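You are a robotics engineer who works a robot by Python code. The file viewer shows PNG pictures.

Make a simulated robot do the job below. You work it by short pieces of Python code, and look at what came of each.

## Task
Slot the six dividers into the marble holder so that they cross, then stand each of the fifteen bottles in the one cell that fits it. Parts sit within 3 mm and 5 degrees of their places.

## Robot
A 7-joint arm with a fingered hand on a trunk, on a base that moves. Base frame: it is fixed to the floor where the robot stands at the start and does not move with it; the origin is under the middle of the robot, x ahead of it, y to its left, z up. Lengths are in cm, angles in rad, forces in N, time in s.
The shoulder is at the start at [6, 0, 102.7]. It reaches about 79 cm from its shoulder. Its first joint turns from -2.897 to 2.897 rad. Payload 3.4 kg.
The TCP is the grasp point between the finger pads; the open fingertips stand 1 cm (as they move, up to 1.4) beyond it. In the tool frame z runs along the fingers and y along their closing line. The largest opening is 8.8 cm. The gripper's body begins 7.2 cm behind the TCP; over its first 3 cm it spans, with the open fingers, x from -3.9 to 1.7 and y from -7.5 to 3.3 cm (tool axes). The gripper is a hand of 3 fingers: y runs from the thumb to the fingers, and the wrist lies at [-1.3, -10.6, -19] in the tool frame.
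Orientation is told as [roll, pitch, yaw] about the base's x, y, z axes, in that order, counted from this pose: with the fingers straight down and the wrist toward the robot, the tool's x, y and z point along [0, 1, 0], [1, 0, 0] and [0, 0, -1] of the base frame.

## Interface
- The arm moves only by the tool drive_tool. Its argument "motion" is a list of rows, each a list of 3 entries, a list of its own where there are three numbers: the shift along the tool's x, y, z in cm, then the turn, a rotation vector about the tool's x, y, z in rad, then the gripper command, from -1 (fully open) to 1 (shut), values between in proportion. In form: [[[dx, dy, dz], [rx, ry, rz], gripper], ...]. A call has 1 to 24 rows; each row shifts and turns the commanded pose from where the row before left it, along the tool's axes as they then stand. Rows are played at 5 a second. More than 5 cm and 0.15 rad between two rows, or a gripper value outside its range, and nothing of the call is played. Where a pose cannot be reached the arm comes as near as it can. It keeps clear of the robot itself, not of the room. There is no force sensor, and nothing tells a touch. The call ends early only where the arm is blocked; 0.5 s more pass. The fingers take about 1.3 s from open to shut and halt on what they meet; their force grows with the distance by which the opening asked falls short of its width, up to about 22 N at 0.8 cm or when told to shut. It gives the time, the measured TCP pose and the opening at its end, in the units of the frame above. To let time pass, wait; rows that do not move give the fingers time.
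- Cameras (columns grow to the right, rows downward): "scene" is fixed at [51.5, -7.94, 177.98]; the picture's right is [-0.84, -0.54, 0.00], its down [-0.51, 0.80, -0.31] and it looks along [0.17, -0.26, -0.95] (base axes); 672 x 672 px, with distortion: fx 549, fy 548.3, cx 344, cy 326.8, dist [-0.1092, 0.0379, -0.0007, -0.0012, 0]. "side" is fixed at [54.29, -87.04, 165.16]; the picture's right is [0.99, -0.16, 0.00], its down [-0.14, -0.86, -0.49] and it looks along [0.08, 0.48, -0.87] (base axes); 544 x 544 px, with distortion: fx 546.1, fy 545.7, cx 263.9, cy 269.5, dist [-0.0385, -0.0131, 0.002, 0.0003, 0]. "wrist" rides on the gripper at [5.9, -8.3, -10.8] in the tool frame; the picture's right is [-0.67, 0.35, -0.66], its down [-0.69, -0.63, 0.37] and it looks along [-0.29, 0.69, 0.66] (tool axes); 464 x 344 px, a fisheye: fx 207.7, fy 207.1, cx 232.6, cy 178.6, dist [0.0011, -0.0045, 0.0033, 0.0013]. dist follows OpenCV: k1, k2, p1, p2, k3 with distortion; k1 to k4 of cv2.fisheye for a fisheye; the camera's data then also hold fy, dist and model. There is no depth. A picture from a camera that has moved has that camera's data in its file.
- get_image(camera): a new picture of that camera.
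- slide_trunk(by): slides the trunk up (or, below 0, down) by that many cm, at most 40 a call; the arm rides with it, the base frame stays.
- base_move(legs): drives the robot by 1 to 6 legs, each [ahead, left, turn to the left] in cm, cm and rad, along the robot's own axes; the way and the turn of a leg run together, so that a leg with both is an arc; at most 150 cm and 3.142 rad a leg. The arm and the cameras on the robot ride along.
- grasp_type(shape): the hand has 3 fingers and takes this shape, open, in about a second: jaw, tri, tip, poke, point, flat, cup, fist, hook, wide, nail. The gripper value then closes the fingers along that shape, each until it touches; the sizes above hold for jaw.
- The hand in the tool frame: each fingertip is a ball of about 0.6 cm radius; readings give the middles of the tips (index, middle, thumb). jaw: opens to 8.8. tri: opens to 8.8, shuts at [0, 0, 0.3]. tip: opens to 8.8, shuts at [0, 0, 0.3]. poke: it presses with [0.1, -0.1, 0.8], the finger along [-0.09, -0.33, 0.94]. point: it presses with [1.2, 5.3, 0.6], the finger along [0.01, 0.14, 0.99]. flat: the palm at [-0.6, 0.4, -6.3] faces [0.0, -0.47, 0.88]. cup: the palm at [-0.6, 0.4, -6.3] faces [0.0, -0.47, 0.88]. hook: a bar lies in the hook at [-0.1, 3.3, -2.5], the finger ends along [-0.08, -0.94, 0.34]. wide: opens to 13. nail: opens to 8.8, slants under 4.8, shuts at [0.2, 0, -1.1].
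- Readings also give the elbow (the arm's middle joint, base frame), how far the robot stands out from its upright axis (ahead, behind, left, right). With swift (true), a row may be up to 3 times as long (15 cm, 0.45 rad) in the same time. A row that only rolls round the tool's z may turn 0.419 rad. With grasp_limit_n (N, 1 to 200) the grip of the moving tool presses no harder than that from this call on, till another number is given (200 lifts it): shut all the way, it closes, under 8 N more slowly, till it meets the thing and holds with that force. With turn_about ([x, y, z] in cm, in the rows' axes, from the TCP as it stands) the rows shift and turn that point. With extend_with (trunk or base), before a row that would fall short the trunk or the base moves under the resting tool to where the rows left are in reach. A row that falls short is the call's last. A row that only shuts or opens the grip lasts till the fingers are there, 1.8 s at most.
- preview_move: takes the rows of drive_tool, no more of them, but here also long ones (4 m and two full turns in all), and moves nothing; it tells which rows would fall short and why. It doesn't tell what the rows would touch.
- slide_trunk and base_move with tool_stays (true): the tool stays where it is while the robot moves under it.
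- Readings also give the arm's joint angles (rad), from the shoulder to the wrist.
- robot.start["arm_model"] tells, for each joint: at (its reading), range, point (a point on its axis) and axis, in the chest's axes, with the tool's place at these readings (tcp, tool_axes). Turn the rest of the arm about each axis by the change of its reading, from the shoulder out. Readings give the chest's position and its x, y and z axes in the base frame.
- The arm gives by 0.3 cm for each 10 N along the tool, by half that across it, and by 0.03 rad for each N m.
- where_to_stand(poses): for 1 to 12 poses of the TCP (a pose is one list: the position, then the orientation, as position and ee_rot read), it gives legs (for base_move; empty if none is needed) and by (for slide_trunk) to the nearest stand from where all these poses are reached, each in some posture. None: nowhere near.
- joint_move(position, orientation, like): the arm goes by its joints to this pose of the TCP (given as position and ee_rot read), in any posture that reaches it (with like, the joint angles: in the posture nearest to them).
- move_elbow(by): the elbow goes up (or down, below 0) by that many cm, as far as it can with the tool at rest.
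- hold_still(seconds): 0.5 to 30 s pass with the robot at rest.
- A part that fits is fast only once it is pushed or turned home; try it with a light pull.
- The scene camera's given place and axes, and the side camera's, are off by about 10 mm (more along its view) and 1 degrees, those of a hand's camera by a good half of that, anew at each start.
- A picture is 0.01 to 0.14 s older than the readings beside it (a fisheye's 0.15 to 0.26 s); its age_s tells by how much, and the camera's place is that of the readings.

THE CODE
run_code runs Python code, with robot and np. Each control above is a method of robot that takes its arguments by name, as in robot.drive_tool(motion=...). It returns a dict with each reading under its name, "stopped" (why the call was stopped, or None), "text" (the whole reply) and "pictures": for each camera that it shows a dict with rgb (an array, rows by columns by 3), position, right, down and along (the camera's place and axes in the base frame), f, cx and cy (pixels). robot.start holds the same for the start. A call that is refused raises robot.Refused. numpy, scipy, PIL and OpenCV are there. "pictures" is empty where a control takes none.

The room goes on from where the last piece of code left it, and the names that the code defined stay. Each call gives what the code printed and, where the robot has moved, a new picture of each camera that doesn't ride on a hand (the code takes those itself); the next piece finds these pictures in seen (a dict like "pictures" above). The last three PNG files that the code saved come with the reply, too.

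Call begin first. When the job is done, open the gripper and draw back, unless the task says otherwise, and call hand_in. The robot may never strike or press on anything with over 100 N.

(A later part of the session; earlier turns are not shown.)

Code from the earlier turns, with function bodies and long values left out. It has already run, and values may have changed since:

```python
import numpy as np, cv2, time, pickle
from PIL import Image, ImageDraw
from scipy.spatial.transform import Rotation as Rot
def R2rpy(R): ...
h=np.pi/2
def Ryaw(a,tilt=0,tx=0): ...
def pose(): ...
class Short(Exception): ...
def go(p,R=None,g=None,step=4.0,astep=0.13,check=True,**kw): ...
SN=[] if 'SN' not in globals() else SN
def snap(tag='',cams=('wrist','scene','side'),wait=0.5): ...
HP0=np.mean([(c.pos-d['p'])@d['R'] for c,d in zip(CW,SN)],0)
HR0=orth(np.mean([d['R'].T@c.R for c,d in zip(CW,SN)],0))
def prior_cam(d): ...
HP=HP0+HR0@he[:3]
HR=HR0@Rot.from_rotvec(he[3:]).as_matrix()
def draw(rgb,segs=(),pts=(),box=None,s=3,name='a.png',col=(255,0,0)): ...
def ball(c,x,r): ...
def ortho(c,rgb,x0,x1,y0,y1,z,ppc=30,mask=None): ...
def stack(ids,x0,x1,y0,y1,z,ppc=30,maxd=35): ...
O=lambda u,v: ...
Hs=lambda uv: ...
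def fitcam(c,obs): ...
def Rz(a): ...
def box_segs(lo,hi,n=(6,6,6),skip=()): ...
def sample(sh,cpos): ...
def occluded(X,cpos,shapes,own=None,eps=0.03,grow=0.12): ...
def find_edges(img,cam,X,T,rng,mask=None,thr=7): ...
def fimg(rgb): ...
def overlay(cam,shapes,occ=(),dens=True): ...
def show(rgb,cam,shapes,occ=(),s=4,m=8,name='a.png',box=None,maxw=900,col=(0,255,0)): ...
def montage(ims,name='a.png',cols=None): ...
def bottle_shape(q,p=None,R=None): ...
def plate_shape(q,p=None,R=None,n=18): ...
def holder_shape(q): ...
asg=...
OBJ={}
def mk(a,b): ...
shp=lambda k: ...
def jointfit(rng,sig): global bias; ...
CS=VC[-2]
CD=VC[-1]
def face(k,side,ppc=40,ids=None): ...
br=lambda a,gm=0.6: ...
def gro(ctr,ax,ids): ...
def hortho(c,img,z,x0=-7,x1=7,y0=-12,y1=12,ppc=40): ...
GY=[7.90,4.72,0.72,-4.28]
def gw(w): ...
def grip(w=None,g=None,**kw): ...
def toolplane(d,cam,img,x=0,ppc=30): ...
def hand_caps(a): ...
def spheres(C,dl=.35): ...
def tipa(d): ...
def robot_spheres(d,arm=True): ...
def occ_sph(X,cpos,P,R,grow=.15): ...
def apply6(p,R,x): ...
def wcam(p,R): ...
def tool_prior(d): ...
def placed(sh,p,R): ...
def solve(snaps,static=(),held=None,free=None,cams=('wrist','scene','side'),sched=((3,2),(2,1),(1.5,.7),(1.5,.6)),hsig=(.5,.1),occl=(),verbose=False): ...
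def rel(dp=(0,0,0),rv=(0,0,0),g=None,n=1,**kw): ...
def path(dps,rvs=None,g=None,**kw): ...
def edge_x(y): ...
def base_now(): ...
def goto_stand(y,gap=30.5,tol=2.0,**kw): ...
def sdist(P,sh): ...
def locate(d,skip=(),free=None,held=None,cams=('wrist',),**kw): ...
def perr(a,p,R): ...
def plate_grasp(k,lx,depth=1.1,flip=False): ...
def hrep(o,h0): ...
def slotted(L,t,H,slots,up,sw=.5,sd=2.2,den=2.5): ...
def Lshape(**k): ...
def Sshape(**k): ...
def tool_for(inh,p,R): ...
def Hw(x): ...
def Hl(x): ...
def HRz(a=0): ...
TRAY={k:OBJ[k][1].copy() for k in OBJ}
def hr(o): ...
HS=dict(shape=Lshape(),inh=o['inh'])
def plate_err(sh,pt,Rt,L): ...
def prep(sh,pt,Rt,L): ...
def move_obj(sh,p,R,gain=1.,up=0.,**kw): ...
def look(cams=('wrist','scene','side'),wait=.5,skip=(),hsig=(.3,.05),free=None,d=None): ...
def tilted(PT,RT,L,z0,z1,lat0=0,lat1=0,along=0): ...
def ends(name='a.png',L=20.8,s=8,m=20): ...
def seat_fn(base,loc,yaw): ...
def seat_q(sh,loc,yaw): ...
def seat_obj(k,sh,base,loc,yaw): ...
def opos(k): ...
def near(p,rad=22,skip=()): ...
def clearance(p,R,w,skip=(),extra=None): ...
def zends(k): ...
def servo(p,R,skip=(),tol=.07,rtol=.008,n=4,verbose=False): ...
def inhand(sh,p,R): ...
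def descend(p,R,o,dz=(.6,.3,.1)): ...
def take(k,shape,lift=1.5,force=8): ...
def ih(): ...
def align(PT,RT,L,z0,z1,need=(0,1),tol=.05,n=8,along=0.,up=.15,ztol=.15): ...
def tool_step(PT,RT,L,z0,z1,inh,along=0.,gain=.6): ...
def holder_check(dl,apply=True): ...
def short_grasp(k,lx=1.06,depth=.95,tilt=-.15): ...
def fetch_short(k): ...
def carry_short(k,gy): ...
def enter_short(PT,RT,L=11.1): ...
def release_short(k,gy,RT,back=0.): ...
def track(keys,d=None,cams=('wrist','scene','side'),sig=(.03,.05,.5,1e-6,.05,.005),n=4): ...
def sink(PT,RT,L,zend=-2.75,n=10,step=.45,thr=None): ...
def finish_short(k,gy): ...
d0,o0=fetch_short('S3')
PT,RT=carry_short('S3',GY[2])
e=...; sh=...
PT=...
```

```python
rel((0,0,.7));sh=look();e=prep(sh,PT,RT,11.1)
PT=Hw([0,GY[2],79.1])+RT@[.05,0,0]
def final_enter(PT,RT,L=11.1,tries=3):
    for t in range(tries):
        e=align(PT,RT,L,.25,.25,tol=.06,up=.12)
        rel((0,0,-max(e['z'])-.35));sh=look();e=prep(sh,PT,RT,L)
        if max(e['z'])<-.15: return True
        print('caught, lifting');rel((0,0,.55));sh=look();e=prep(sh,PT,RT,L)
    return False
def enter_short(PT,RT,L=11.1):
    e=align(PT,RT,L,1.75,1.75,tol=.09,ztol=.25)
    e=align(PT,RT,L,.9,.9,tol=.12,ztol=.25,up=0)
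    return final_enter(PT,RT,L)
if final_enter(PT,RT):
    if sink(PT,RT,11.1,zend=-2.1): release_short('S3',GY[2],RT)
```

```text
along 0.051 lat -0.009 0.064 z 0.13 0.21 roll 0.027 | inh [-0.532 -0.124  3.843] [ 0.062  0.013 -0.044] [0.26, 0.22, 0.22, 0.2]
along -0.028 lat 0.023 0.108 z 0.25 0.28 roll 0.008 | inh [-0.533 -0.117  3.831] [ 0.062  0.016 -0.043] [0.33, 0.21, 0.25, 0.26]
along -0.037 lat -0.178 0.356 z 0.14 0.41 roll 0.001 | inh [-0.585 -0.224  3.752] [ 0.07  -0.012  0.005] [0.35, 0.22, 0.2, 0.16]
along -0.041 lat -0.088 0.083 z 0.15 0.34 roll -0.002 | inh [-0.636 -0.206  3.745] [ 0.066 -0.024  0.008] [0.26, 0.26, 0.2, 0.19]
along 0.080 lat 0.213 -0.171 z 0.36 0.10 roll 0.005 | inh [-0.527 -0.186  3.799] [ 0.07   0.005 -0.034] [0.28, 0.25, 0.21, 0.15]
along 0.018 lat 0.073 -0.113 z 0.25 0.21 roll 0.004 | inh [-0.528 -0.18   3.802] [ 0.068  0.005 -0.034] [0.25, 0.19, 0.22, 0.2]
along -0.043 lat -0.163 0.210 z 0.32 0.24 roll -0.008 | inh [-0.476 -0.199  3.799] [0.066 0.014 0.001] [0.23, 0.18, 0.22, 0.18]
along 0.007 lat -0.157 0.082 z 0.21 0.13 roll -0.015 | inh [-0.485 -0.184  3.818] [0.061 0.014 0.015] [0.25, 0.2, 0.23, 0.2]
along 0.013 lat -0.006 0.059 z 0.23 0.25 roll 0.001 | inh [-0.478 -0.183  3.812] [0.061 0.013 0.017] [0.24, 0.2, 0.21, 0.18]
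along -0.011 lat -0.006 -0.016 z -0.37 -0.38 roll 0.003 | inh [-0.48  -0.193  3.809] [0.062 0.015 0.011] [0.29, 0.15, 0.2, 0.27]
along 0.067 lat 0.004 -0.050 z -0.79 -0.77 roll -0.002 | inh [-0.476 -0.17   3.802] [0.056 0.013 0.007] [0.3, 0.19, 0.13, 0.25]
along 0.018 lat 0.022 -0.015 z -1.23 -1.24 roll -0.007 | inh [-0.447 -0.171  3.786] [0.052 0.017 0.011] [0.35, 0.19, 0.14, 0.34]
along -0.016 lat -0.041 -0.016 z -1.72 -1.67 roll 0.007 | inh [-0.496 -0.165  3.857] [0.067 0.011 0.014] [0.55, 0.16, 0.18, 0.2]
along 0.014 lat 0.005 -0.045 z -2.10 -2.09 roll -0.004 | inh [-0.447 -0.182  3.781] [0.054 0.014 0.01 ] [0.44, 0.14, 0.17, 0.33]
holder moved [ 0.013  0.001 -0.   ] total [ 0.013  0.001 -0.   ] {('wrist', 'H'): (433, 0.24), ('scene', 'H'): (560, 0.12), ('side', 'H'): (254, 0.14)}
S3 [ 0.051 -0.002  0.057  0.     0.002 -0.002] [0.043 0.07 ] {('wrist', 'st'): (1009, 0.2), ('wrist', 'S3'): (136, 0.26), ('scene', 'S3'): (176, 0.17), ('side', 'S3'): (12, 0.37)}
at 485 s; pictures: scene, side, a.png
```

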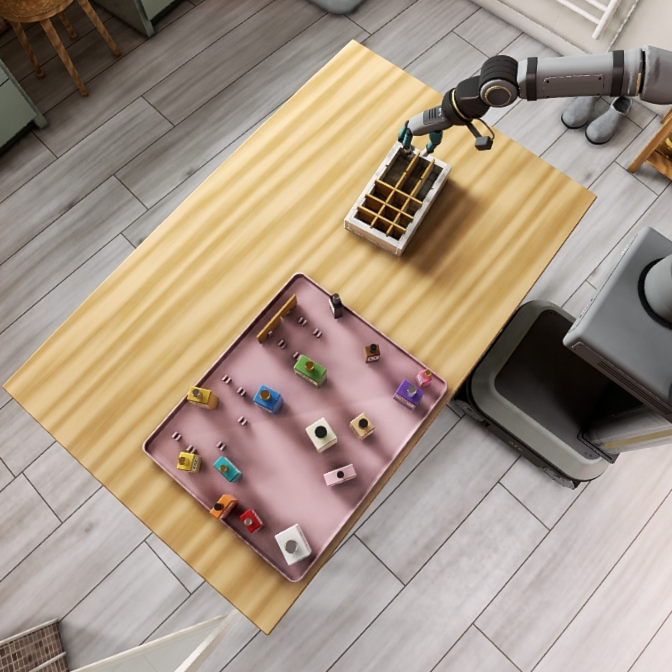

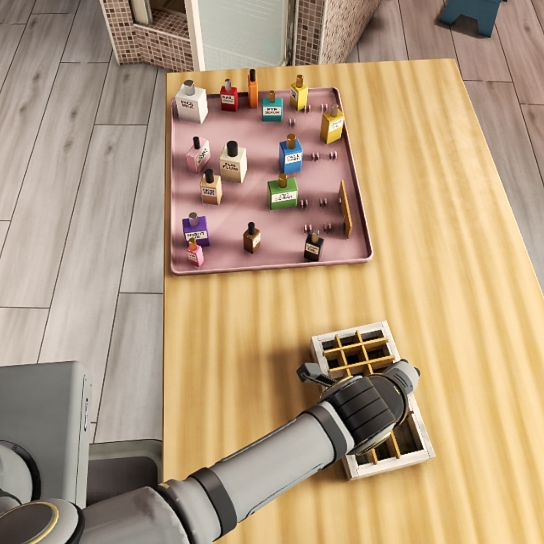

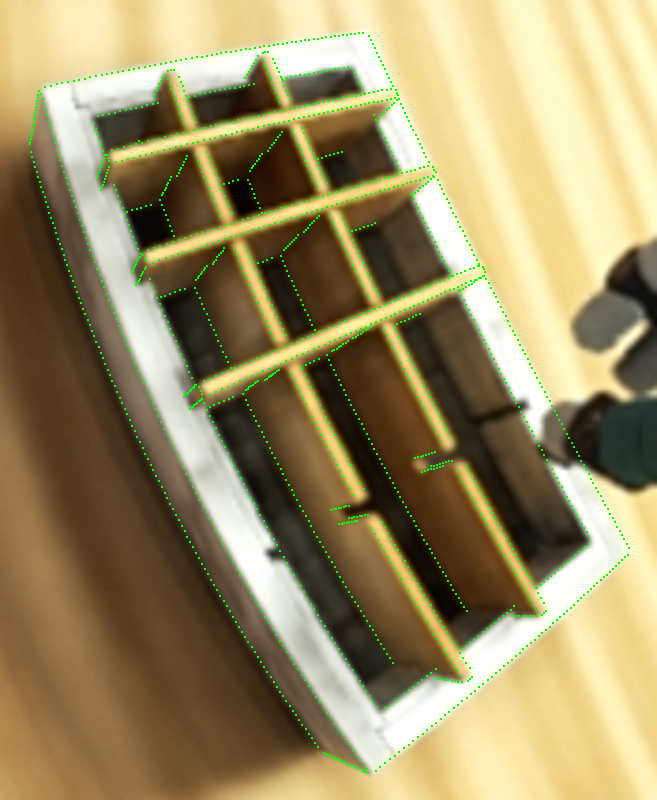

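```python
fl=[CS.atz(np.array(uv,float),0) for uv in[(600,142),(570,128),(630,170),(668,185)]];print(np.array(fl))
assert max(f[1] for f in fl)<-115
d0,o0=fetch_short('S4');print(clearance(*o0['tool'][0],1.5,skip=('S4',)))
assert np.abs(perr(o0['tool'][0],*short_grasp('S4'))[0]).max()<.2
PT,RT=carry_short('S4',GY[3]);PT=PT+RT@[.05,0,0]
finish_short('S4',GY[3])
```

```text
[[  40.044 -177.503    0.   ]
 [  53.134 -176.279    0.   ]
 [  24.416 -172.646    0.   ]
 [   8.701 -175.608    0.   ]]
  servo 1 [ 0.067  0.019 -0.065] [-0.005 -0.006 -0.002]
[ 0.075 -0.086  0.023] [-0.005 -0.007 -0.002]
[(3.69, 'blue'), (5.73, 'green'), (8.98, 'black')]
  inh [-0.521 -0.046  4.051] [ 0.069 -0.034 -0.005] [(77, 0.48), (28, 0.28), (75, 0.11)] w 0.0
  inh [-0.397 -0.038  3.885] [ 0.066  0.019 -0.046] [(84, 0.19), (29, 0.28), (75, 0.13)] w 0.0
  inh [-0.331 -0.053  3.81 ] [ 0.052  0.03  -0.044] [(79, 0.13), (29, 0.36), (75, 0.18)] w 0.0
  inh [-0.43  -0.206  3.804] [ 0.082  0.008 -0.023] [(84, 0.27), (59, 0.15), (25, 0.07)] w 0.0
along -0.045 lat 0.134 -0.014 z 7.08 7.02 roll 0.005 | inh [-0.447 -0.231  3.75 ] [ 0.077  0.014 -0.04 ] [0.23, 0.2, 0.32, 0.21]
along -0.073 lat 0.100 0.083 z 2.90 2.87 roll -0.003 | inh [-0.464 -0.218  3.774] [ 0.079  0.014 -0.037] [0.25, 0.2, 0.2, 0.19]
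pos [74.62, -69.59, 85.66] rot [-0.165, -0.094, 1.606] w 0.0 q [0.469, 1.445, 1.361, 0.89, -0.623, 1.196, -1.517] base [13.01, -77.09, -0.087] cz 102.67
along -0.037 lat 0.008 -0.005 z 1.90 1.89 roll -0.004 | inh [-0.461 -0.215  3.782] [ 0.079  0.013 -0.037] [0.27, 0.16, 0.21, 0.16]
along 0.077 lat -0.071 -0.076 z 0.84 0.81 roll -0.003 | inh [-0.459 -0.221  3.768] [ 0.08   0.013 -0.036] [0.27, 0.18, 0.23, 0.17]
along -0.034 lat 0.053 -0.073 z 0.86 0.92 roll 0.001 | inh [-0.451 -0.229  3.76 ] [ 0.078  0.017 -0.045] [0.25, 0.16, 0.23, 0.2]
along 0.046 lat 0.059 -0.228 z 0.18 0.21 roll -0.016 | inh [-0.446 -0.13   3.804] [ 0.054  0.014 -0.065] [0.26, 0.21, 0.18, 0.15]
along -0.012 lat -0.049 -0.092 z 0.28 0.27 roll -0.004 | inh [-0.454 -0.121  3.813] [ 0.053  0.013 -0.065] [0.27, 0.2, 0.21, 0.12]
along -0.068 lat 0.045 0.051 z 0.24 0.22 roll 0.001 | inh [-0.443 -0.133  3.803] [ 0.058  0.014 -0.061] [0.31, 0.17, 0.2, 0.25]
along 0.071 lat 0.001 0.120 z 0.20 0.20 roll -0.010 | inh [-0.42  -0.117  3.806] [ 0.049  0.012 -0.049] [0.27, 0.22, 0.2, 0.13]
along 0.088 lat -0.106 0.035 z 0.31 0.35 roll -0.008 | inh [-0.409 -0.111  3.806] [ 0.044  0.012 -0.047] [0.28, 0.21, 0.2, 0.1]
along 0.032 lat -0.086 -0.207 z 0.30 0.12 roll 0.001 | inh [-0.351 -0.111  3.819] [ 0.05   0.034 -0.062] [0.28, 0.18, 0.21, 0.2]
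along -0.050 lat 0.044 -0.077 z 0.24 0.17 roll 0.004 | inh [-0.34  -0.108  3.816] [ 0.05   0.035 -0.061] [0.29, 0.24, 0.2, 0.26]
along 0.056 lat 0.041 0.026 z 0.29 0.22 roll 0.003 | inh [-0.34  -0.108  3.811] [ 0.047  0.034 -0.06 ] [0.25, 0.2, 0.2, 0.19]
along 0.058 lat 0.157 -0.119 z 0.12 0.06 roll 0.036 | inh [-0.356 -0.156  3.723] [ 0.077  0.036 -0.09 ] [0.25, 0.18, 0.17, 0.15]
caught, lifting
along 0.035 lat 0.131 -0.051 z 0.23 0.19 roll 0.018 | inh [-0.319 -0.126  3.798] [ 0.061  0.031 -0.077] [0.28, 0.22, 0.18, 0.16]
along 0.026 lat 0.009 0.010 z 0.27 0.28 roll -0.003 | inh [-0.313 -0.128  3.797] [ 0.061  0.033 -0.077] [0.26, 0.23, 0.19, 0.17]
along 0.078 lat 0.017 0.021 z -0.38 -0.30 roll -0.004 | inh [-0.325 -0.137  3.781] [ 0.061  0.027 -0.077] [0.25, 0.18, 0.19, 0.21]
True
along 0.029 lat 0.024 0.058 z -0.85 -0.85 roll -0.004 | inh [-0.297 -0.118  3.806] [ 0.06   0.033 -0.075] [0.26, 0.17, 0.15, 0.26]
along 0.018 lat -0.020 0.068 z -1.26 -1.28 roll -0.000 | inh [-0.279 -0.167  3.778] [ 0.064  0.035 -0.071] [0.26, 0.19, 0.2, 0.28]
along 0.007 lat -0.021 0.062 z -1.77 -1.74 roll -0.006 | inh [-0.303 -0.168  3.827] [ 0.058  0.032 -0.068] [0.36, 0.19, 0.18, 0.16]
along 0.003 lat -0.012 0.091 z -2.11 -2.11 roll 0.004 | inh [-0.303 -0.216  3.819] [ 0.068  0.033 -0.068] [0.3, 0.25, 0.16, 0.16]
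holder moved [ 0.007  0.003 -0.   ] total [ 0.007  0.003 -0.   ] {('wrist', 'H'): (471, 0.24), ('scene', 'H'): (579, 0.11), ('side', 'H'): (345, 0.13)}
S4 [ 0.096  0.012  0.023  0.    -0.007 -0.003] [ 0.062 -0.016] {('wrist', 'st'): (1073, 0.21), ('wrist', 'S4'): (136, 0.18), ('scene', 'S4'): (169, 0.18), ('side', 'S4'): (23, 0.33)}
at 543 s; pictures: scene, side, a.png
```

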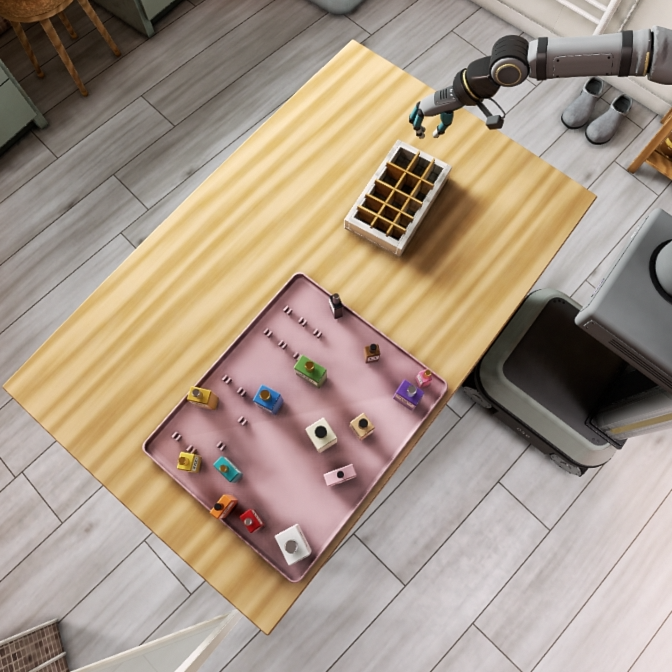

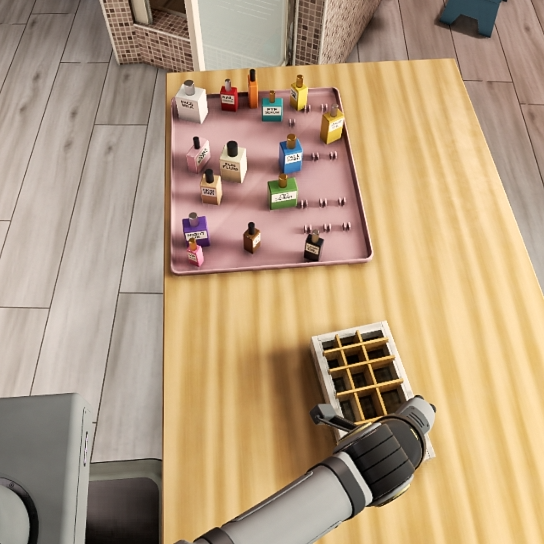

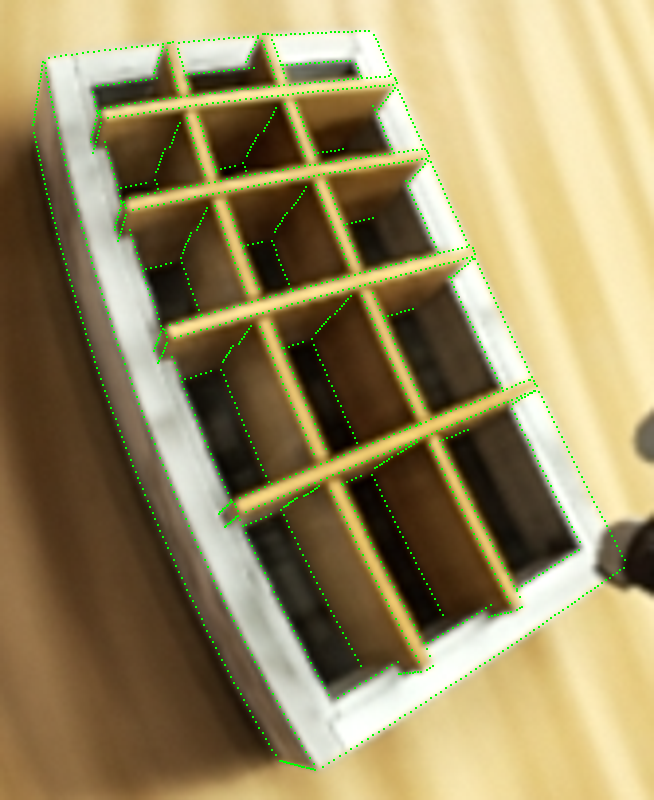

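```python
pickle.dump(dict(OBJq={k:OBJ[k][1] for k in OBJ},TRAY=TRAY,HP=HP,HR=HR,HP0=HP0,HR0=HR0,CS=CS.__dict__,CD=CD.__dict__),open('state.pkl','wb'))
BOT=list(asg)
go((66,-72,96),Ryaw(0),g=gw(2.5))
goto_stand(-26)
NEW=[]
for p,R in [((68,-42,89),Ryaw(-.3)),((57,-40,88.5),Ryaw(-.3)),((52,-38,88.5),Ryaw(-1.0)),((49,-36,88.5),Ryaw(-1.7)),((59,-34,88.5),Ryaw(-1.6)),((70,-36,89),Ryaw(-1.2)),((55,-22,89),Ryaw(-1.5)),((70,-17,89),Ryaw(-1.3)),
            ((74,-17,89),Ryaw(.6)),((66,-30,89),Ryaw(.8)),((56,-31,89),Ryaw(1.0)),((60,-19,89),Ryaw(1.2))]:
    try: go(p,R,step=3);NEW.append(snap('bot'))
    except Short as e: print('short',p,str(e)[:150])
go((66,-22,94),Ryaw(0));goto_stand(-3)
for p,R in [((78,-10,89),Ryaw(0)),((79,-7,89),Ryaw(.6)),((75,0,89),Ryaw(.7)),((65,3,89),Ryaw(1.1)),((68,0,89),Ryaw(-.2)),((76,-2,89),Ryaw(-.9)),((64,2,89),Ryaw(-1.3)),((54,0,89),Ryaw(-1.4))]:
    try: go(p,R,step=3);NEW.append(snap('bot'))
    except Short as e: print('short',p,str(e)[:150])
p,R=pose();go((62,-5,96),Ryaw(-.3))
print(len(NEW))
```

```text
20
at 600 s; pictures: scene, side
```

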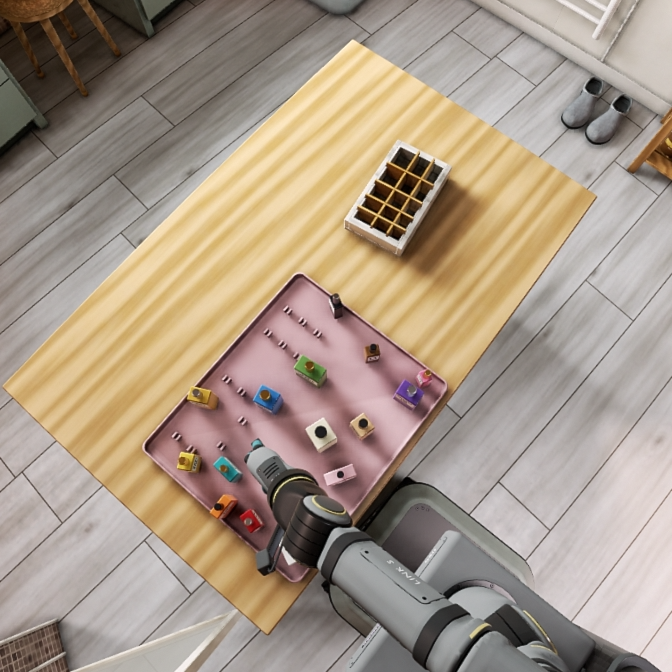

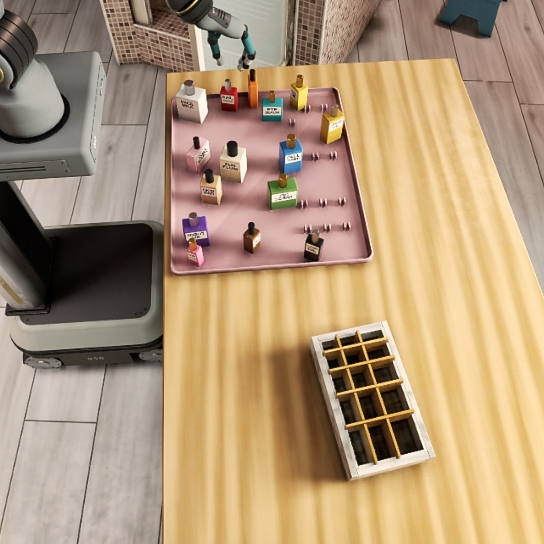

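```python
for k in BOT: OBJ[k][1][5]+=OBJ[k][1][8]-75.45;OBJ[k][1][7]+=OBJ[k][1][8]-75.45;OBJ[k][1][8]=75.45
t0=time.time()
LOC={d['i']:locate(d)['tool'][0] for d in NEW}
for k in BOT:
    dl=sorted(NEW,key=lambda d:np.linalg.norm(wcam(*LOC[d['i']]).pos-opos(k)))[:9]
    dl=[{a:b for a,b in d.items() if a not in('scene','side') or j==0} for j,d in enumerate(dl)]
    q0_=OBJ[k][1].copy()
    for it in range(2):
        o=solve(dl,static=near(opos(k),16,skip=(k,)),free={k:(bottle_shape,OBJ[k][1],[.2,.2,.1,.2,.2,.3,.1,.2,1e-6])},sched=((3,1.5),(2,1),(1.5,.7),(1.5,.6)) if it==0 else ((1.5,.7),(1.5,.6)))
        OBJ[k][1]=o['free'][k]
    print(k,OBJ[k][1][:8],(OBJ[k][1]-q0_)[:5].round(2),o['stats'][('wrist',k)])
print(time.time()-t0)
ims=[]
for k in['rose','brown','blue']:
    dl=sorted([d for d in NEW if (lambda u:40<u[0]<215 and 50<u[1]<300)(wcam(*LOC[d['i']]).proj(opos(k)+[0,0,4]))],key=lambda d:np.linalg.norm(wcam(*LOC[d['i']]).pos-opos(k)))[:4]
    ims+=[show(d['wrist']['rgb'],wcam(*LOC[d['i']]),[shp(k)],s=6,maxw=300,name=None) for d in dl]
montage(ims,'a.png',4)
```

```text
white [53.8    3.052  1.068  3.876  5.366  6.569  0.976  9.345] [-0.01 -0.02  0.01 -0.03  0.  ] (193, 0.37)
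green [ 68.77  -23.643   1.6     3.026   5.074   5.603   0.801   8.156] [-0.09  0.02 -0.    0.06 -0.15] (387, 0.4)
pink [ 53.675 -10.96    2.491   2.069   5.333   5.075   0.567   7.664] [-0.01  0.05 -0.   -0.07  0.  ] (147, 0.29)
cream [ 60.388 -14.994   1.157   3.891   4.359   6.563   1.013   9.147] [ 0.01  0.    0.01 -0.   -0.07] (112, 0.34)
purple [ 51.272 -30.023   1.561   3.009   4.233   5.919   0.8     8.462] [ 0.05  0.01 -0.01 -0.05 -0.05] (304, 0.43)
teal [70.863 -0.608  1.392  2.171  4.166  4.949  0.554  7.412] [-0.   -0.01 -0.03 -0.04 -0.06] (415, 0.47)
blue [ 72.056 -14.855   0.112   3.726   3.286   6.466   0.906   8.911] [-0.02  0.   -0.    0.2  -0.08] (288, 0.34)
tan [ 55.202 -20.355   1.193   2.929   3.409   5.804   0.766   8.391] [ 0.01  0.02 -0.04 -0.01 -0.05] (261, 0.42)
red [62.028  4.044  1.218  2.215  3.411  5.144  0.599  7.828] [ 0.01  0.03 -0.01 -0.07 -0.02] (314, 0.42)
gold [82.177 -8.268  0.367  3.543  2.537  6.841  0.697  9.238] [-0.06  0.02  0.02 -0.1   0.03] (352, 0.4)
yellow [77.309  2.36   1.974  2.971  2.396  5.78   0.681  8.071] [ 0.03 -0.01  0.02  0.01  0.  ] (421, 0.35)
brown [ 61.251 -33.012   2.385   2.135   2.504   4.899   0.567   7.702] [-0.01 -0.01  0.05 -0.02  0.  ] (388, 0.39)
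orange [67.447  4.839  1.535  3.825  1.653  6.596  0.568  9.012] [-0.02  0.01 -0.02 -0.05 -0.01] (431, 0.45)
black [ 72.176 -37.039   2.561   2.906   1.727   5.849   0.611   8.477] [ 0.01  0.    0.03 -0.03 -0.  ] (415, 0.3)
rose [ 50.523 -34.486   0.94    1.863   1.858   4.752   0.569   7.444] [-0.01 -0.01 -0.01 -0.07  0.05] (270, 0.44)
21.73578453063965
at 600 s; pictures: a.png
```

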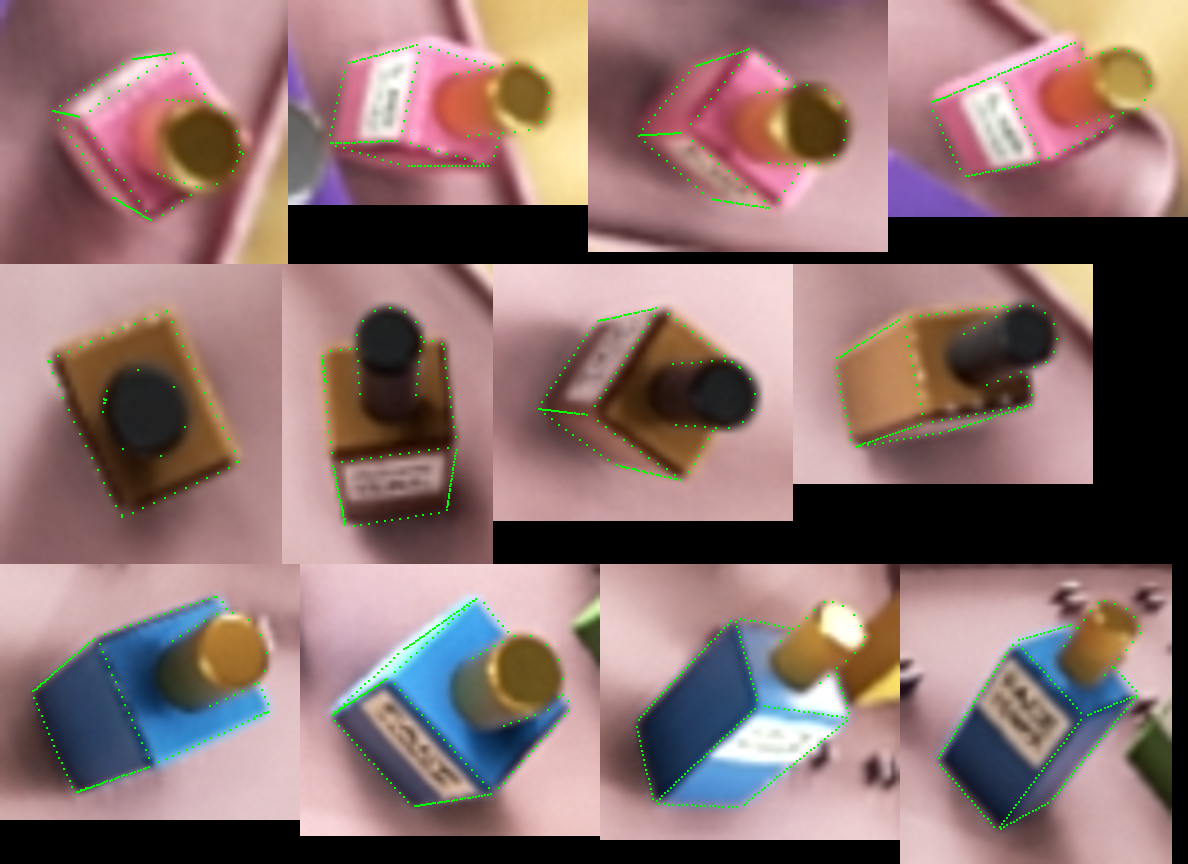

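```python
_sample0=sample;_occ0=occluded
def sample(sh,cpos):
    if 'rho' not in sh: return _sample0(sh,cpos)
    rho=sh['rho'];lo,hi=sh['boxes'][0];lo=np.array(lo)+rho;hi=np.array(hi)-rho;cl=(cpos-sh['p'])@sh['R'];P=[];T=[]
    for ax in range(3):
        o=[i for i in range(3) if i!=ax];n=(7,7,10)[ax]*sh.get('den',1);t=(np.arange(n)+.7)/(n+.4)
        for s0 in(-1,1):
            for s1 in(-1,1):
                a=np.zeros(3);a[o[0]]=(hi if s0>0 else lo)[o[0]];a[o[1]]=(hi if s1>0 else lo)[o[1]]
                v0=(cl-a)[o[0]]*s0;v1=(cl-a)[o[1]]*s1;nv=np.hypot(v0,v1)
                if v0>0 and v1>0: m=(.7071,.7071);r=rho
                elif v0<=0 and v1<=0: m=(-1,-1);r=.3
                else: m=(abs(v1)/nv,abs(v0)/nv);r=rho
                a[o[0]]+=s0*m[0]*r;a[o[1]]+=s1*m[1]*r
                X=np.tile(a,(n,1));X[:,ax]=lo[ax]+(hi[ax]-lo[ax])*t;P.append(X);T.append(np.tile(np.eye(3)[ax],(n,1)))
    for r,z0,z1 in sh['cyls']:
        a0=np.arctan2(cl[1],cl[0]);dd=np.hypot(cl[0],cl[1]);da=np.arccos(min(.999,r/max(dd,1e-6)))
        for s in(1,-1):
            z=np.linspace(z0+.5,z1-.3,5);P.append(np.stack([0*z+r*np.cos(a0+s*da),0*z+r*np.sin(a0+s*da),z],-1));T.append(np.tile([0,0,1.],(5,1)))
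        t=a0+np.linspace(da+.2,2*np.pi-da-.2,7);r=r-.02;P.append(np.stack([r*np.cos(t),r*np.sin(t),0*t+z1-.04],-1));T.append(np.stack([-np.sin(t),np.cos(t),0*t],-1))
    return np.vstack(P)@sh['R'].T+sh['p'],np.vstack(T)@sh['R'].T
def occluded(X,cpos,shapes,own=None,eps=0.03,grow=0.12):
    if own is not None and 'rho' in own:
        lo,hi=own['boxes'][0];o2=dict(own);e=own['rho']-.02;o2['boxes']=[(np.array(lo)+e,np.array(hi)-e)];o2['cyls']=[(r-.03,z0,z1-.04) for r,z0,z1 in own['cyls']]
        return _occ0(X,cpos,[o2 if s is own else s for s in shapes],o2,eps,grow)
    return _occ0(X,cpos,shapes,own,eps,grow)
RHO=.2
def bshape(q):
    s=bottle_shape(q[:9]);s['rho']=q[9] if len(q)>9 else RHO;return s
def fitb(k,q,sig,n=10):
    dl=sorted(NEW+SN[1:29],key=lambda d:np.linalg.norm(np.array(d['wrist']['position'])-opos(k)))[:n]
    dl=[{a:b for a,b in d.items() if a not in('scene','side') or j==0} for j,d in enumerate(dl)]
    for it in range(2):
        o=solve(dl,static=near(opos(k),16,skip=(k,)),free={k:(bshape,q,sig)},sched=((2,1),(1.5,.7),(1.5,.6)));q=o['free'][k]
    return q,o['stats'][('wrist',k)]
for k in BOT: OBJ[k][0]=bshape
for y in(0,h):
    q=OBJ['rose'][1].copy();q[2]+=y;q[3:5]=2.1,1.7
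    print('rose hyp',y,*fitb('rose',q,[.2,.2,.1,1e-6,1e-6,.3,.1,.2,1e-6]),*fitb('rose',q,[.2,.2,.1,.2,.2,.3,.1,.2,1e-6]))
cw=[3.83,3.0,2.1];rw=[1.7,2.58,3.4,4.4,5.32]
FREEQ={}
for k in BOT[:-1]:
    q=np.append(OBJ[k][1],.2);q[3:5]=cw[asg[k][0]],rw[asg[k][1]]
    q,s_=fitb(k,q,[.2,.2,.1,.2,.2,.3,.1,.2,1e-6,.1]);FREEQ[k]=q;print(k,q,s_)
```

```text
rose hyp 0 [ 50.539 -34.504   0.98    2.1     1.7     4.777   0.564   7.454  75.45 ] (406, 0.5) [ 50.554 -34.5     0.955   1.925   1.844   4.737   0.567   7.432  75.45 ] (432, 0.41)
rose hyp 1.5707963267948966 [ 50.564 -34.482   2.474   2.1     1.7     4.571   0.567   7.48   75.45 ] (425, 0.54) [ 50.547 -34.489   2.503   2.105   1.862   4.654   0.568   7.469  75.45 ] (451, 0.53)
white [53.803  3.074  1.073  3.939  5.419  6.572  0.982  9.369 75.45   0.126] (317, 0.32)
green [ 68.797 -23.636   1.61    3.065   5.285   5.483   0.798   8.184  75.45    0.121] (568, 0.39)
pink [ 53.666 -10.967   2.489   2.039   5.313   5.106   0.57    7.714  75.45   -0.015] (193, 0.3)
cream [ 60.399 -15.007   1.159   3.92    4.352   6.589   1.037   9.154  75.45    0.16 ] (153, 0.32)
purple [ 51.287 -30.034   1.564   3.043   4.298   6.025   0.804   8.539  75.45    0.125] (444, 0.32)
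teal [70.852 -0.588  1.393  2.183  4.3    4.954  0.558  7.489 75.45   0.094] (619, 0.42)
blue [ 72.038 -14.833   0.118   3.787   3.32    6.418   0.908   8.983  75.45    0.115] (510, 0.34)
tan [ 55.208 -20.362   1.194   3.067   3.48    5.842   0.763   8.458  75.45    0.244] (431, 0.31)
red [62.02   4.042  1.202  2.31   3.475  5.287  0.599  7.918 75.45   0.266] (412, 0.39)
gold [82.206 -8.272  0.37   3.722  2.57   6.914  0.694  9.316 75.45   0.129] (527, 0.42)
yellow [77.292  2.373  1.985  3.038  2.48   5.828  0.68   8.157 75.45   0.19 ] (647, 0.33)
brown [ 61.246 -33.014   2.385   2.131   2.507   4.903   0.568   7.763  75.45    0.053] (561, 0.34)
orange [67.43   4.832  1.531  3.82   1.626  6.677  0.572  9.105 75.45   0.039] (553, 0.36)
black [ 72.17  -37.028   2.575   2.935   1.725   5.834   0.61    8.527  75.45    0.035] (694, 0.3)
at 600 s; pictures: none, as the robot has not moved
```

```python
k='rose';q=OBJ[k][1];ims=[]
dl=sorted([d for d in NEW if (lambda u:25<u[0]<205 and 30<u[1]<320)(wcam(*LOC[d['i']]).proj(opos(k)+[0,0,4]))],key=lambda d:np.linalg.norm(wcam(*LOC[d['i']]).pos-opos(k)))[:5]
for d in dl:
    c=wcam(*LOC[d['i']]);s=np.arange(-2,2,1/70);U,Vv=np.meshgrid(s,-s)
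    G=np.stack([U,Vv,0*U+4.75],-1)@Rz(.955).T+[50.55,-34.495,75.45];uv=c.proj(G).astype(np.float32)
    im=cv2.remap(d['wrist']['rgb'],uv[...,0],uv[...,1],cv2.INTER_CUBIC)
    for t in(70,210): im[::4,t]=0;im[t,::4]=0
    ims.append(Image.fromarray(im));print((c.pos-opos(k))@Rz(.955))
montage(ims,'a.png')
```

```text
[ 2.48   2.501 24.428]
[ 7.507  2.995 23.993]
[-3.762  3.765 24.789]
[ 4.402 -2.095 25.11 ]
[ 9.232 -1.121 24.378]
at 600 s; pictures: a.png
```

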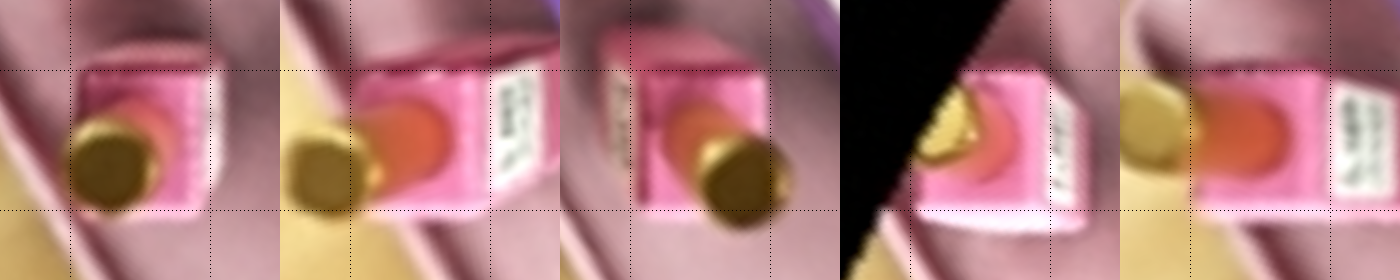

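```python
RHO=.12
cw=[3.82,3.03,2.13];rw=[1.7,2.53,3.38,4.32,5.3]
FREEQ['rose']=np.array([50.55,-34.495,2.526,2.1,1.7,4.75,.567,7.46,75.45])
for k in BOT:
    q=FREEQ[k][:9].copy();q[3:5]=cw[asg[k][0]],rw[asg[k][1]];OBJ[k][1]=q
    q2,s_=fitb(k,q,[.1,.1,.05,1e-6,1e-6,.2,.05,.1,1e-6],n=12);OBJ[k][1]=q2;TRAY[k]=q2.copy()
for k in ['L1','L2','S1','S2','S3','S4']: OBJ[k][1]=np.array([0,0,.02,0,0,0])
CX=[3.145,-.86,-4.01];CY=[9.05,6.31,2.72,-1.78,-7.24];ZF=76.2
def cell(k): return Hw([CX[asg[k][0]],CY[asg[k][1]],ZF])
def placed_q(k,flip=0):
    q=TRAY[k].copy();c=cell(k);q[0],q[1],q[8]=c;q[2]=OBJ['H'][1][2]+flip*np.pi;return q
DEPTH=1.05
def cap_pose(q,yaw):
    R=Ryaw(yaw);return np.array([q[0],q[1],q[8]+q[7]-DEPTH+.3])-R@[-.2,.05,0],R
wrap=lambda a:(a+np.pi)%(2*np.pi)-np.pi
ORDER=['pink','teal','red','brown','rose','green','purple','tan','yellow','black','white','cream','blue','gold','orange']
def plan(k):
    best=[];q=OBJ[k][1];w=2*q[6]+1.1
    for yp in np.arange(-1.3,.71,.1):
        c1=clearance(*cap_pose(placed_q(k),yp),w-.2,skip=(k,))[0]
        for fl in(0,1):
            yk=wrap(yp+q[2]-placed_q(k,fl)[2])
            if abs(yk)>1.6: continue
            p,R=cap_pose(q,yk);c0_=clearance(p,R,w+.3,skip=(k,))[0]
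            wr=p+R@[-1.3,-10.6,-19];reach=wr[0]-(edge_x(wr[1])-29+6)
            if reach>52: continue
            sc=min(c1[0],1.0)+min(c0_[0],1.0)-.25*abs(yp+.7)-.15*max(0,abs(yk)-1)
            best.append((round(sc,2),round(yp,2),round(yk,2),fl,c1,c0_,round(reach,1)))
    return max(best)
SAVE={k:OBJ[k][1].copy() for k in BOT};PLAN={}
for k in ORDER:
    PLAN[k]=plan(k);print(k,PLAN[k]);OBJ[k][1]=placed_q(k)
for k in BOT: OBJ[k][1]=SAVE[k]
```

```text
pink (np.float64(1.94), np.float64(-0.7), np.float64(-1.42), 1, (1.72, 'L2'), (3.18, 'cream'), np.float64(26.7))
teal (np.float64(2.0), np.float64(-0.7), np.float64(0.62), 0, (1.17, 'pink'), (3.15, 'yellow'), np.float64(39.1))
red (np.float64(2.0), np.float64(-0.7), np.float64(0.46), 0, (1.45, 'teal'), (1.43, 'orange'), np.float64(28.8))
brown (np.float64(1.87), np.float64(-0.2), np.float64(-1.01), 1, (1.02, 'red'), (6.26, 'purple'), np.float64(32.4))
rose (np.float64(1.8), np.float64(0.1), np.float64(-0.64), 1, (1.26, 'brown'), (1.09, 'purple'), np.float64(19.5))
green (np.float64(2.0), np.float64(-0.7), np.float64(0.85), 0, (1.12, 'pink'), (4.32, 'blue'), np.float64(41.0))
purple (np.float64(2.0), np.float64(-0.7), np.float64(0.81), 0, (1.19, 'teal'), (6.16, 'tan'), np.float64(23.6))
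tan (np.float64(1.98), np.float64(-0.7), np.float64(0.43), 0, (0.98, 'purple'), (2.58, 'cream'), np.float64(23.8))
yellow (np.float64(1.22), np.float64(-0.7), np.float64(1.22), 0, (0.25, 'tan'), (7.92, 'orange'), np.float64(51.0))
black (np.float64(1.42), np.float64(-0.3), np.float64(-0.92), 1, (0.52, 'rose'), (11.88, 'blue'), np.float64(43.0))
white (np.float64(2.0), np.float64(-0.7), np.float64(0.32), 0, (1.63, 'green'), (9.63, 'orange'), np.float64(19.8))
cream (np.float64(2.0), np.float64(-0.7), np.float64(0.4), 0, (1.1, 'white'), (6.93, 'blue'), np.float64(28.4))
blue (np.float64(1.86), np.float64(-0.5), np.float64(-0.44), 0, (0.91, 'cream'), (7.5, 'gold'), np.float64(38.6))
gold (np.float64(1.9), np.float64(-0.3), np.float64(0.01), 0, (1.06, 'blue'), (11.19, 'orange'), np.float64(48.0))
orange (np.float64(1.51), np.float64(0.5), np.float64(-1.17), 1, (0.84, 'gold'), (9, None), np.float64(36.7))
at 600 s; pictures: none, as the robot has not moved
```

```python
def stand_for(p,R,pref=-58,gap=29.5,dmax=48):
    w=p+R@[-1.3,-10.6,-19];c=[]
    for y in np.arange(-76,6,1.):
        v=w[:2]-[edge_x(y)-gap+6,y-.5];D=np.linalg.norm(v);b=np.arctan2(v[1],v[0])
        c.append((max(0,D-dmax)*20+max(0,36-D)*5+max(0,abs(b)-.8)*100+abs(y-pref)*.1+max(0,abs(wrap(R2rpy(R)[2]-b))-1.3)*40,y))
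    return min(c)[1]
def cur_yaw(): return R2rpy(pose()[1])[2]
def travel(p,R,pref,z=97,step=3.5):
    p0,R0_=pose()
    if p0[2]<z-1: go([p0[0],p0[1],z],R0_,step=step)
    y=stand_for(p,R,pref);b=base_now()
    if abs(y-b[1])>4:
        tgt=np.array([p[0]-(edge_x(y)-edge_x(b[1])),p[1]-y+b[1],z])
        go(tgt,R,step=step,astep=.11);goto_stand(y,gap=29.5,tol=3)
    go([p[0],p[1],z],R,step=step,astep=.11)
def fetch_bottle(k):
    PLAN[k]=plan(k);_,yp,yk,fl,c1,c0_,_=PLAN[k];print(k,'place yaw',yp,'pick yaw',yk,c1,c0_)
    q=OBJ[k][1];pg,Rg=cap_pose(q,yk);grip(2*q[6]+1.3)
    travel(pg,Rg,-58)
    go(pg+[0,0,3.2],Rg,step=3);d,o=servo(pg+[0,0,3.2],Rg,tol=.1,rtol=.012)
    o=solve([d],static=near(d['p'],skip=(k,)),free={k:(bshape,q,[.3,.3,.1]+[1e-6]*6)},cams=('wrist',));dq=(o['free'][k]-q)[:3]
    assert np.abs(dq[:2]).max()<.25,dq
    descend(pg,Rg,o)
    for it in range(3):
        d0=snap('pre',cams=('wrist',));o0=locate(d0);e,er=perr(o0['tool'][0],pg,Rg)
        if np.abs(e[:2]).max()<.08 and abs(e[2])<.15: break
        path([-.8*e+[0,0,.15],(0,0,-.15)])
    print('  at cap',e,er,'bottle offset',dq)
    assert np.abs(e).max()<.3
def take_bottle(k,force=None):
    q=OBJ[k][1];force=force or (10 if q[3]*q[4]*q[5]<70 else 14)
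    shape=bshape(np.concatenate([[0,0,0],q[3:8],[0]]));shape['den']=2
    sh=take(k,shape,lift=1.2,force=force);return sh
k='pink';fetch_bottle(k);sh=take_bottle(k);print(HS['d']['r']['fingertips'])
for i in range(2): sh=look(wait=1.5);ih()
def views(name='a.png',s=5,m=14):
    d=HS['d'];o=HS['o'];montage([show(d[c]['rgb'],cm,o['held'],s=s if c=='wrist' else s*1.6,m=m if c=='wrist' else 10,name=None,maxw=500) for c,cm in[('wrist',wcam(*o['tool'][0])),('side',CD),('scene',CS)]],name)
views()
```

```text
pink place yaw -0.7 pick yaw -1.42 (1.72, 'L2') (3.18, 'cream')
  servo 1 [-0.009 -0.016 -0.033] [-0.002  0.     0.001]
  at cap [ 0.008  0.008 -0.027] [-0.002 -0.     0.001] bottle offset [-0.016 -0.005 -0.004]
  inh [-0.28   0.17   6.882] [0.017 0.003 0.038] [(103, 0.16), (124, 0.2)] w 0.39
  inh [-0.199  0.109  6.872] [0.029 0.013 0.044] [(107, 0.15), (125, 0.21)] w 0.5
[[0.48, 0.89, 0.36], [-0.98, 0.97, 0.31], [0.03, -0.73, 0.25]]
  inh [-0.2    0.104  6.869] [0.032 0.015 0.046] [(108, 0.13), (125, 0.22)] w 0.5
  inh [-0.234  0.02   6.842] [0.041 0.007 0.037] [(106, 0.15), (125, 0.28)] w 0.59
at 621 s; pictures: scene, side, a.png
```

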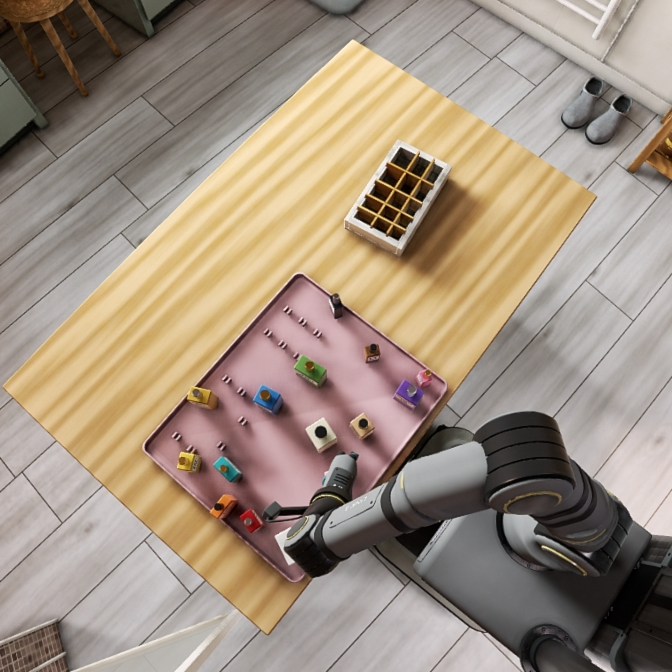

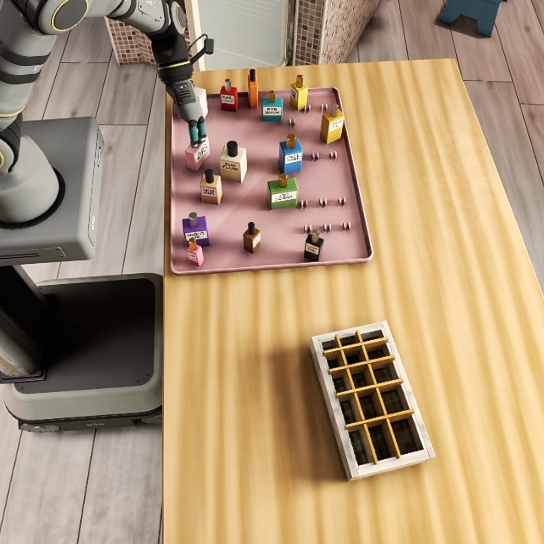

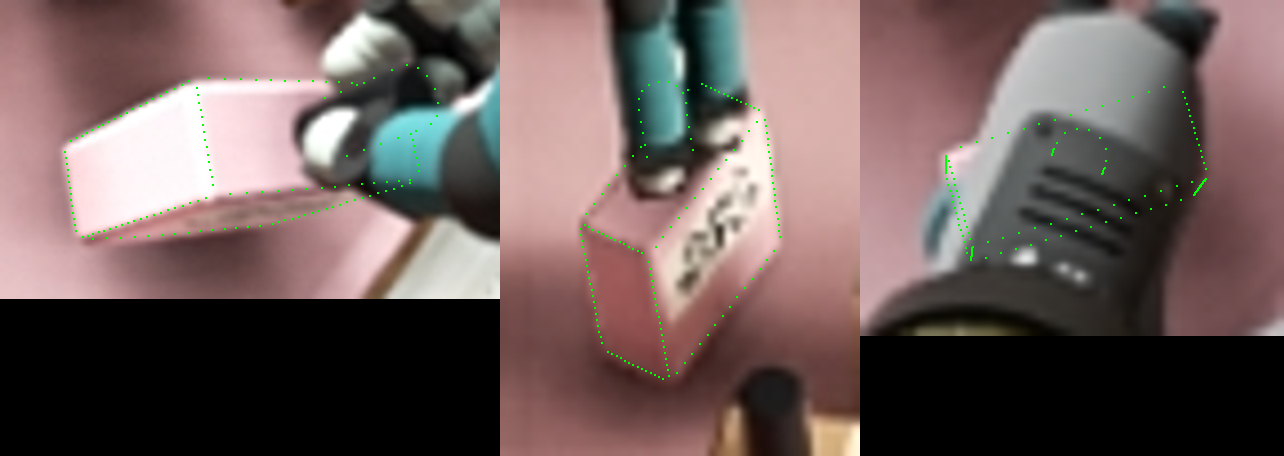

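```python
def btarget(k):
    c=cell(k);return c,Rz(placed_q(k,PLAN[k][3])[2])
def berr(k,sh,verbose=True):
    c,Rt=btarget(k);Rh=HRz();p=Rh.T@(sh['p']-c);rv=Rh.T@Rot.from_matrix(sh['R']@Rt.T).as_rotvec();q=TRAY[k]
    cs_=np.array([[a*q[3]/2,b*q[4]/2,0] for a in(1,-1) for b in(1,-1)]);dv=(cs_@sh['R'].T-cs_@Rt.T)@Rh+p
    e=dict(p=p,rv=rv,corner=np.abs(dv[:,:2]).max(),zlow=dv[:,2].min())
    if verbose: print('  p',p.round(2),'rot',rv,'corner %.2f'%e['corner'],'| inh',HS['o']['inh'][0].round(2),[v[1] for v in HS['o']['stats'].values()])
    return e
def bstep(k,z,gain=.75,up=0):
    c,Rt=btarget(k);move_obj(HS['o']['held'][0],c+[0,0,z],Rt,gain=gain,up=up);sh=look();return berr(k,sh)
def balign(k,z,tol=.07,n=8):
    for i in range(n):
        e=bstep(k,z,up=.15)
        if e['corner']<tol and np.abs(e['rv'][:2]).max()<.02 and abs(e['p'][2]-z)<.2: return e
    raise Short('not aligned')
def carry_bottle(k):
    c,Rt=btarget(k);p,R=pose();go(p+[0,0,4],R,step=2)
    pt,Rtool=tool_for(HS['inh'],c+[0,0,12],Rt)
    travel(pt,Rtool,pt[1]+4,step=3);sh=look();ih()
    go(*tool_for(HS['inh'],c+[0,0,10.3],Rt),step=2);sh=look();berr(k,sh)
    e=bstep(k,7.5,gain=.9);assert e['corner']<.45,e
    e=bstep(k,5.5,gain=.9)
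carry_bottle(k);balign(k,4.7);views()
```

```text
inh [-0.342  0.168  7.094] [ 0.015  0.005 -0.013] [(104, 0.25), (24, 0.15), (92, 0.23)] w 0.51
  p [-0.17 -0.07 10.2 ] rot [0.003 0.005 0.005] corner 0.19 | inh [-0.32  0.17  7.18] [0.2, 0.3, 0.32, 0.29]
  p [0.09 0.02 7.41] rot [ 0.002 -0.004 -0.007] corner 0.10 | inh [-0.34  0.15  7.2 ] [0.2, 0.29, 0.2, 0.16]
  p [-0.02  0.02  5.56] rot [-0.014 -0.003 -0.048] corner 0.15 | inh [-0.36  0.19  7.19] [0.21, 0.24, 0.09, 0.26]
  p [-0.03  0.01  4.69] rot [ 0.004  0.001 -0.015] corner 0.08 | inh [-0.36  0.21  7.21] [0.21, 0.18, 0.31, 0.23]
  p [ 0.01 -0.12  4.7 ] rot [-0.013  0.007 -0.016] corner 0.13 | inh [-0.46  0.25  7.16] [0.2, 0.19, 0.17, 0.17]
  p [-0.02  0.02  4.76] rot [-0.007  0.022  0.031] corner 0.11 | inh [-0.5   0.24  7.13] [0.19, 0.51, 0.2, 0.18]
  p [ 0.02 -0.11  4.64] rot [ 0.002 -0.015  0.   ] corner 0.11 | inh [-0.5   0.28  7.24] [0.23, 0.23, 0.3, 0.19]
  p [ 0.09 -0.03  4.74] rot [-0.002 -0.01  -0.002] corner 0.09 | inh [-0.5   0.28  7.24] [0.21, 0.24, 0.25, 0.25]
  p [-0.01  0.1   4.73] rot [-0.001  0.006  0.003] corner 0.10 | inh [-0.49  0.27  7.18] [0.2, 0.22, 0.34, 0.19]
  p [-0.06  0.03  4.6 ] rot [ 0.001 -0.003  0.003] corner 0.07 | inh [-0.5   0.29  7.2 ] [0.21, 0.21, 0.36, 0.23]
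at 643 s; pictures: scene, side, a.png
```

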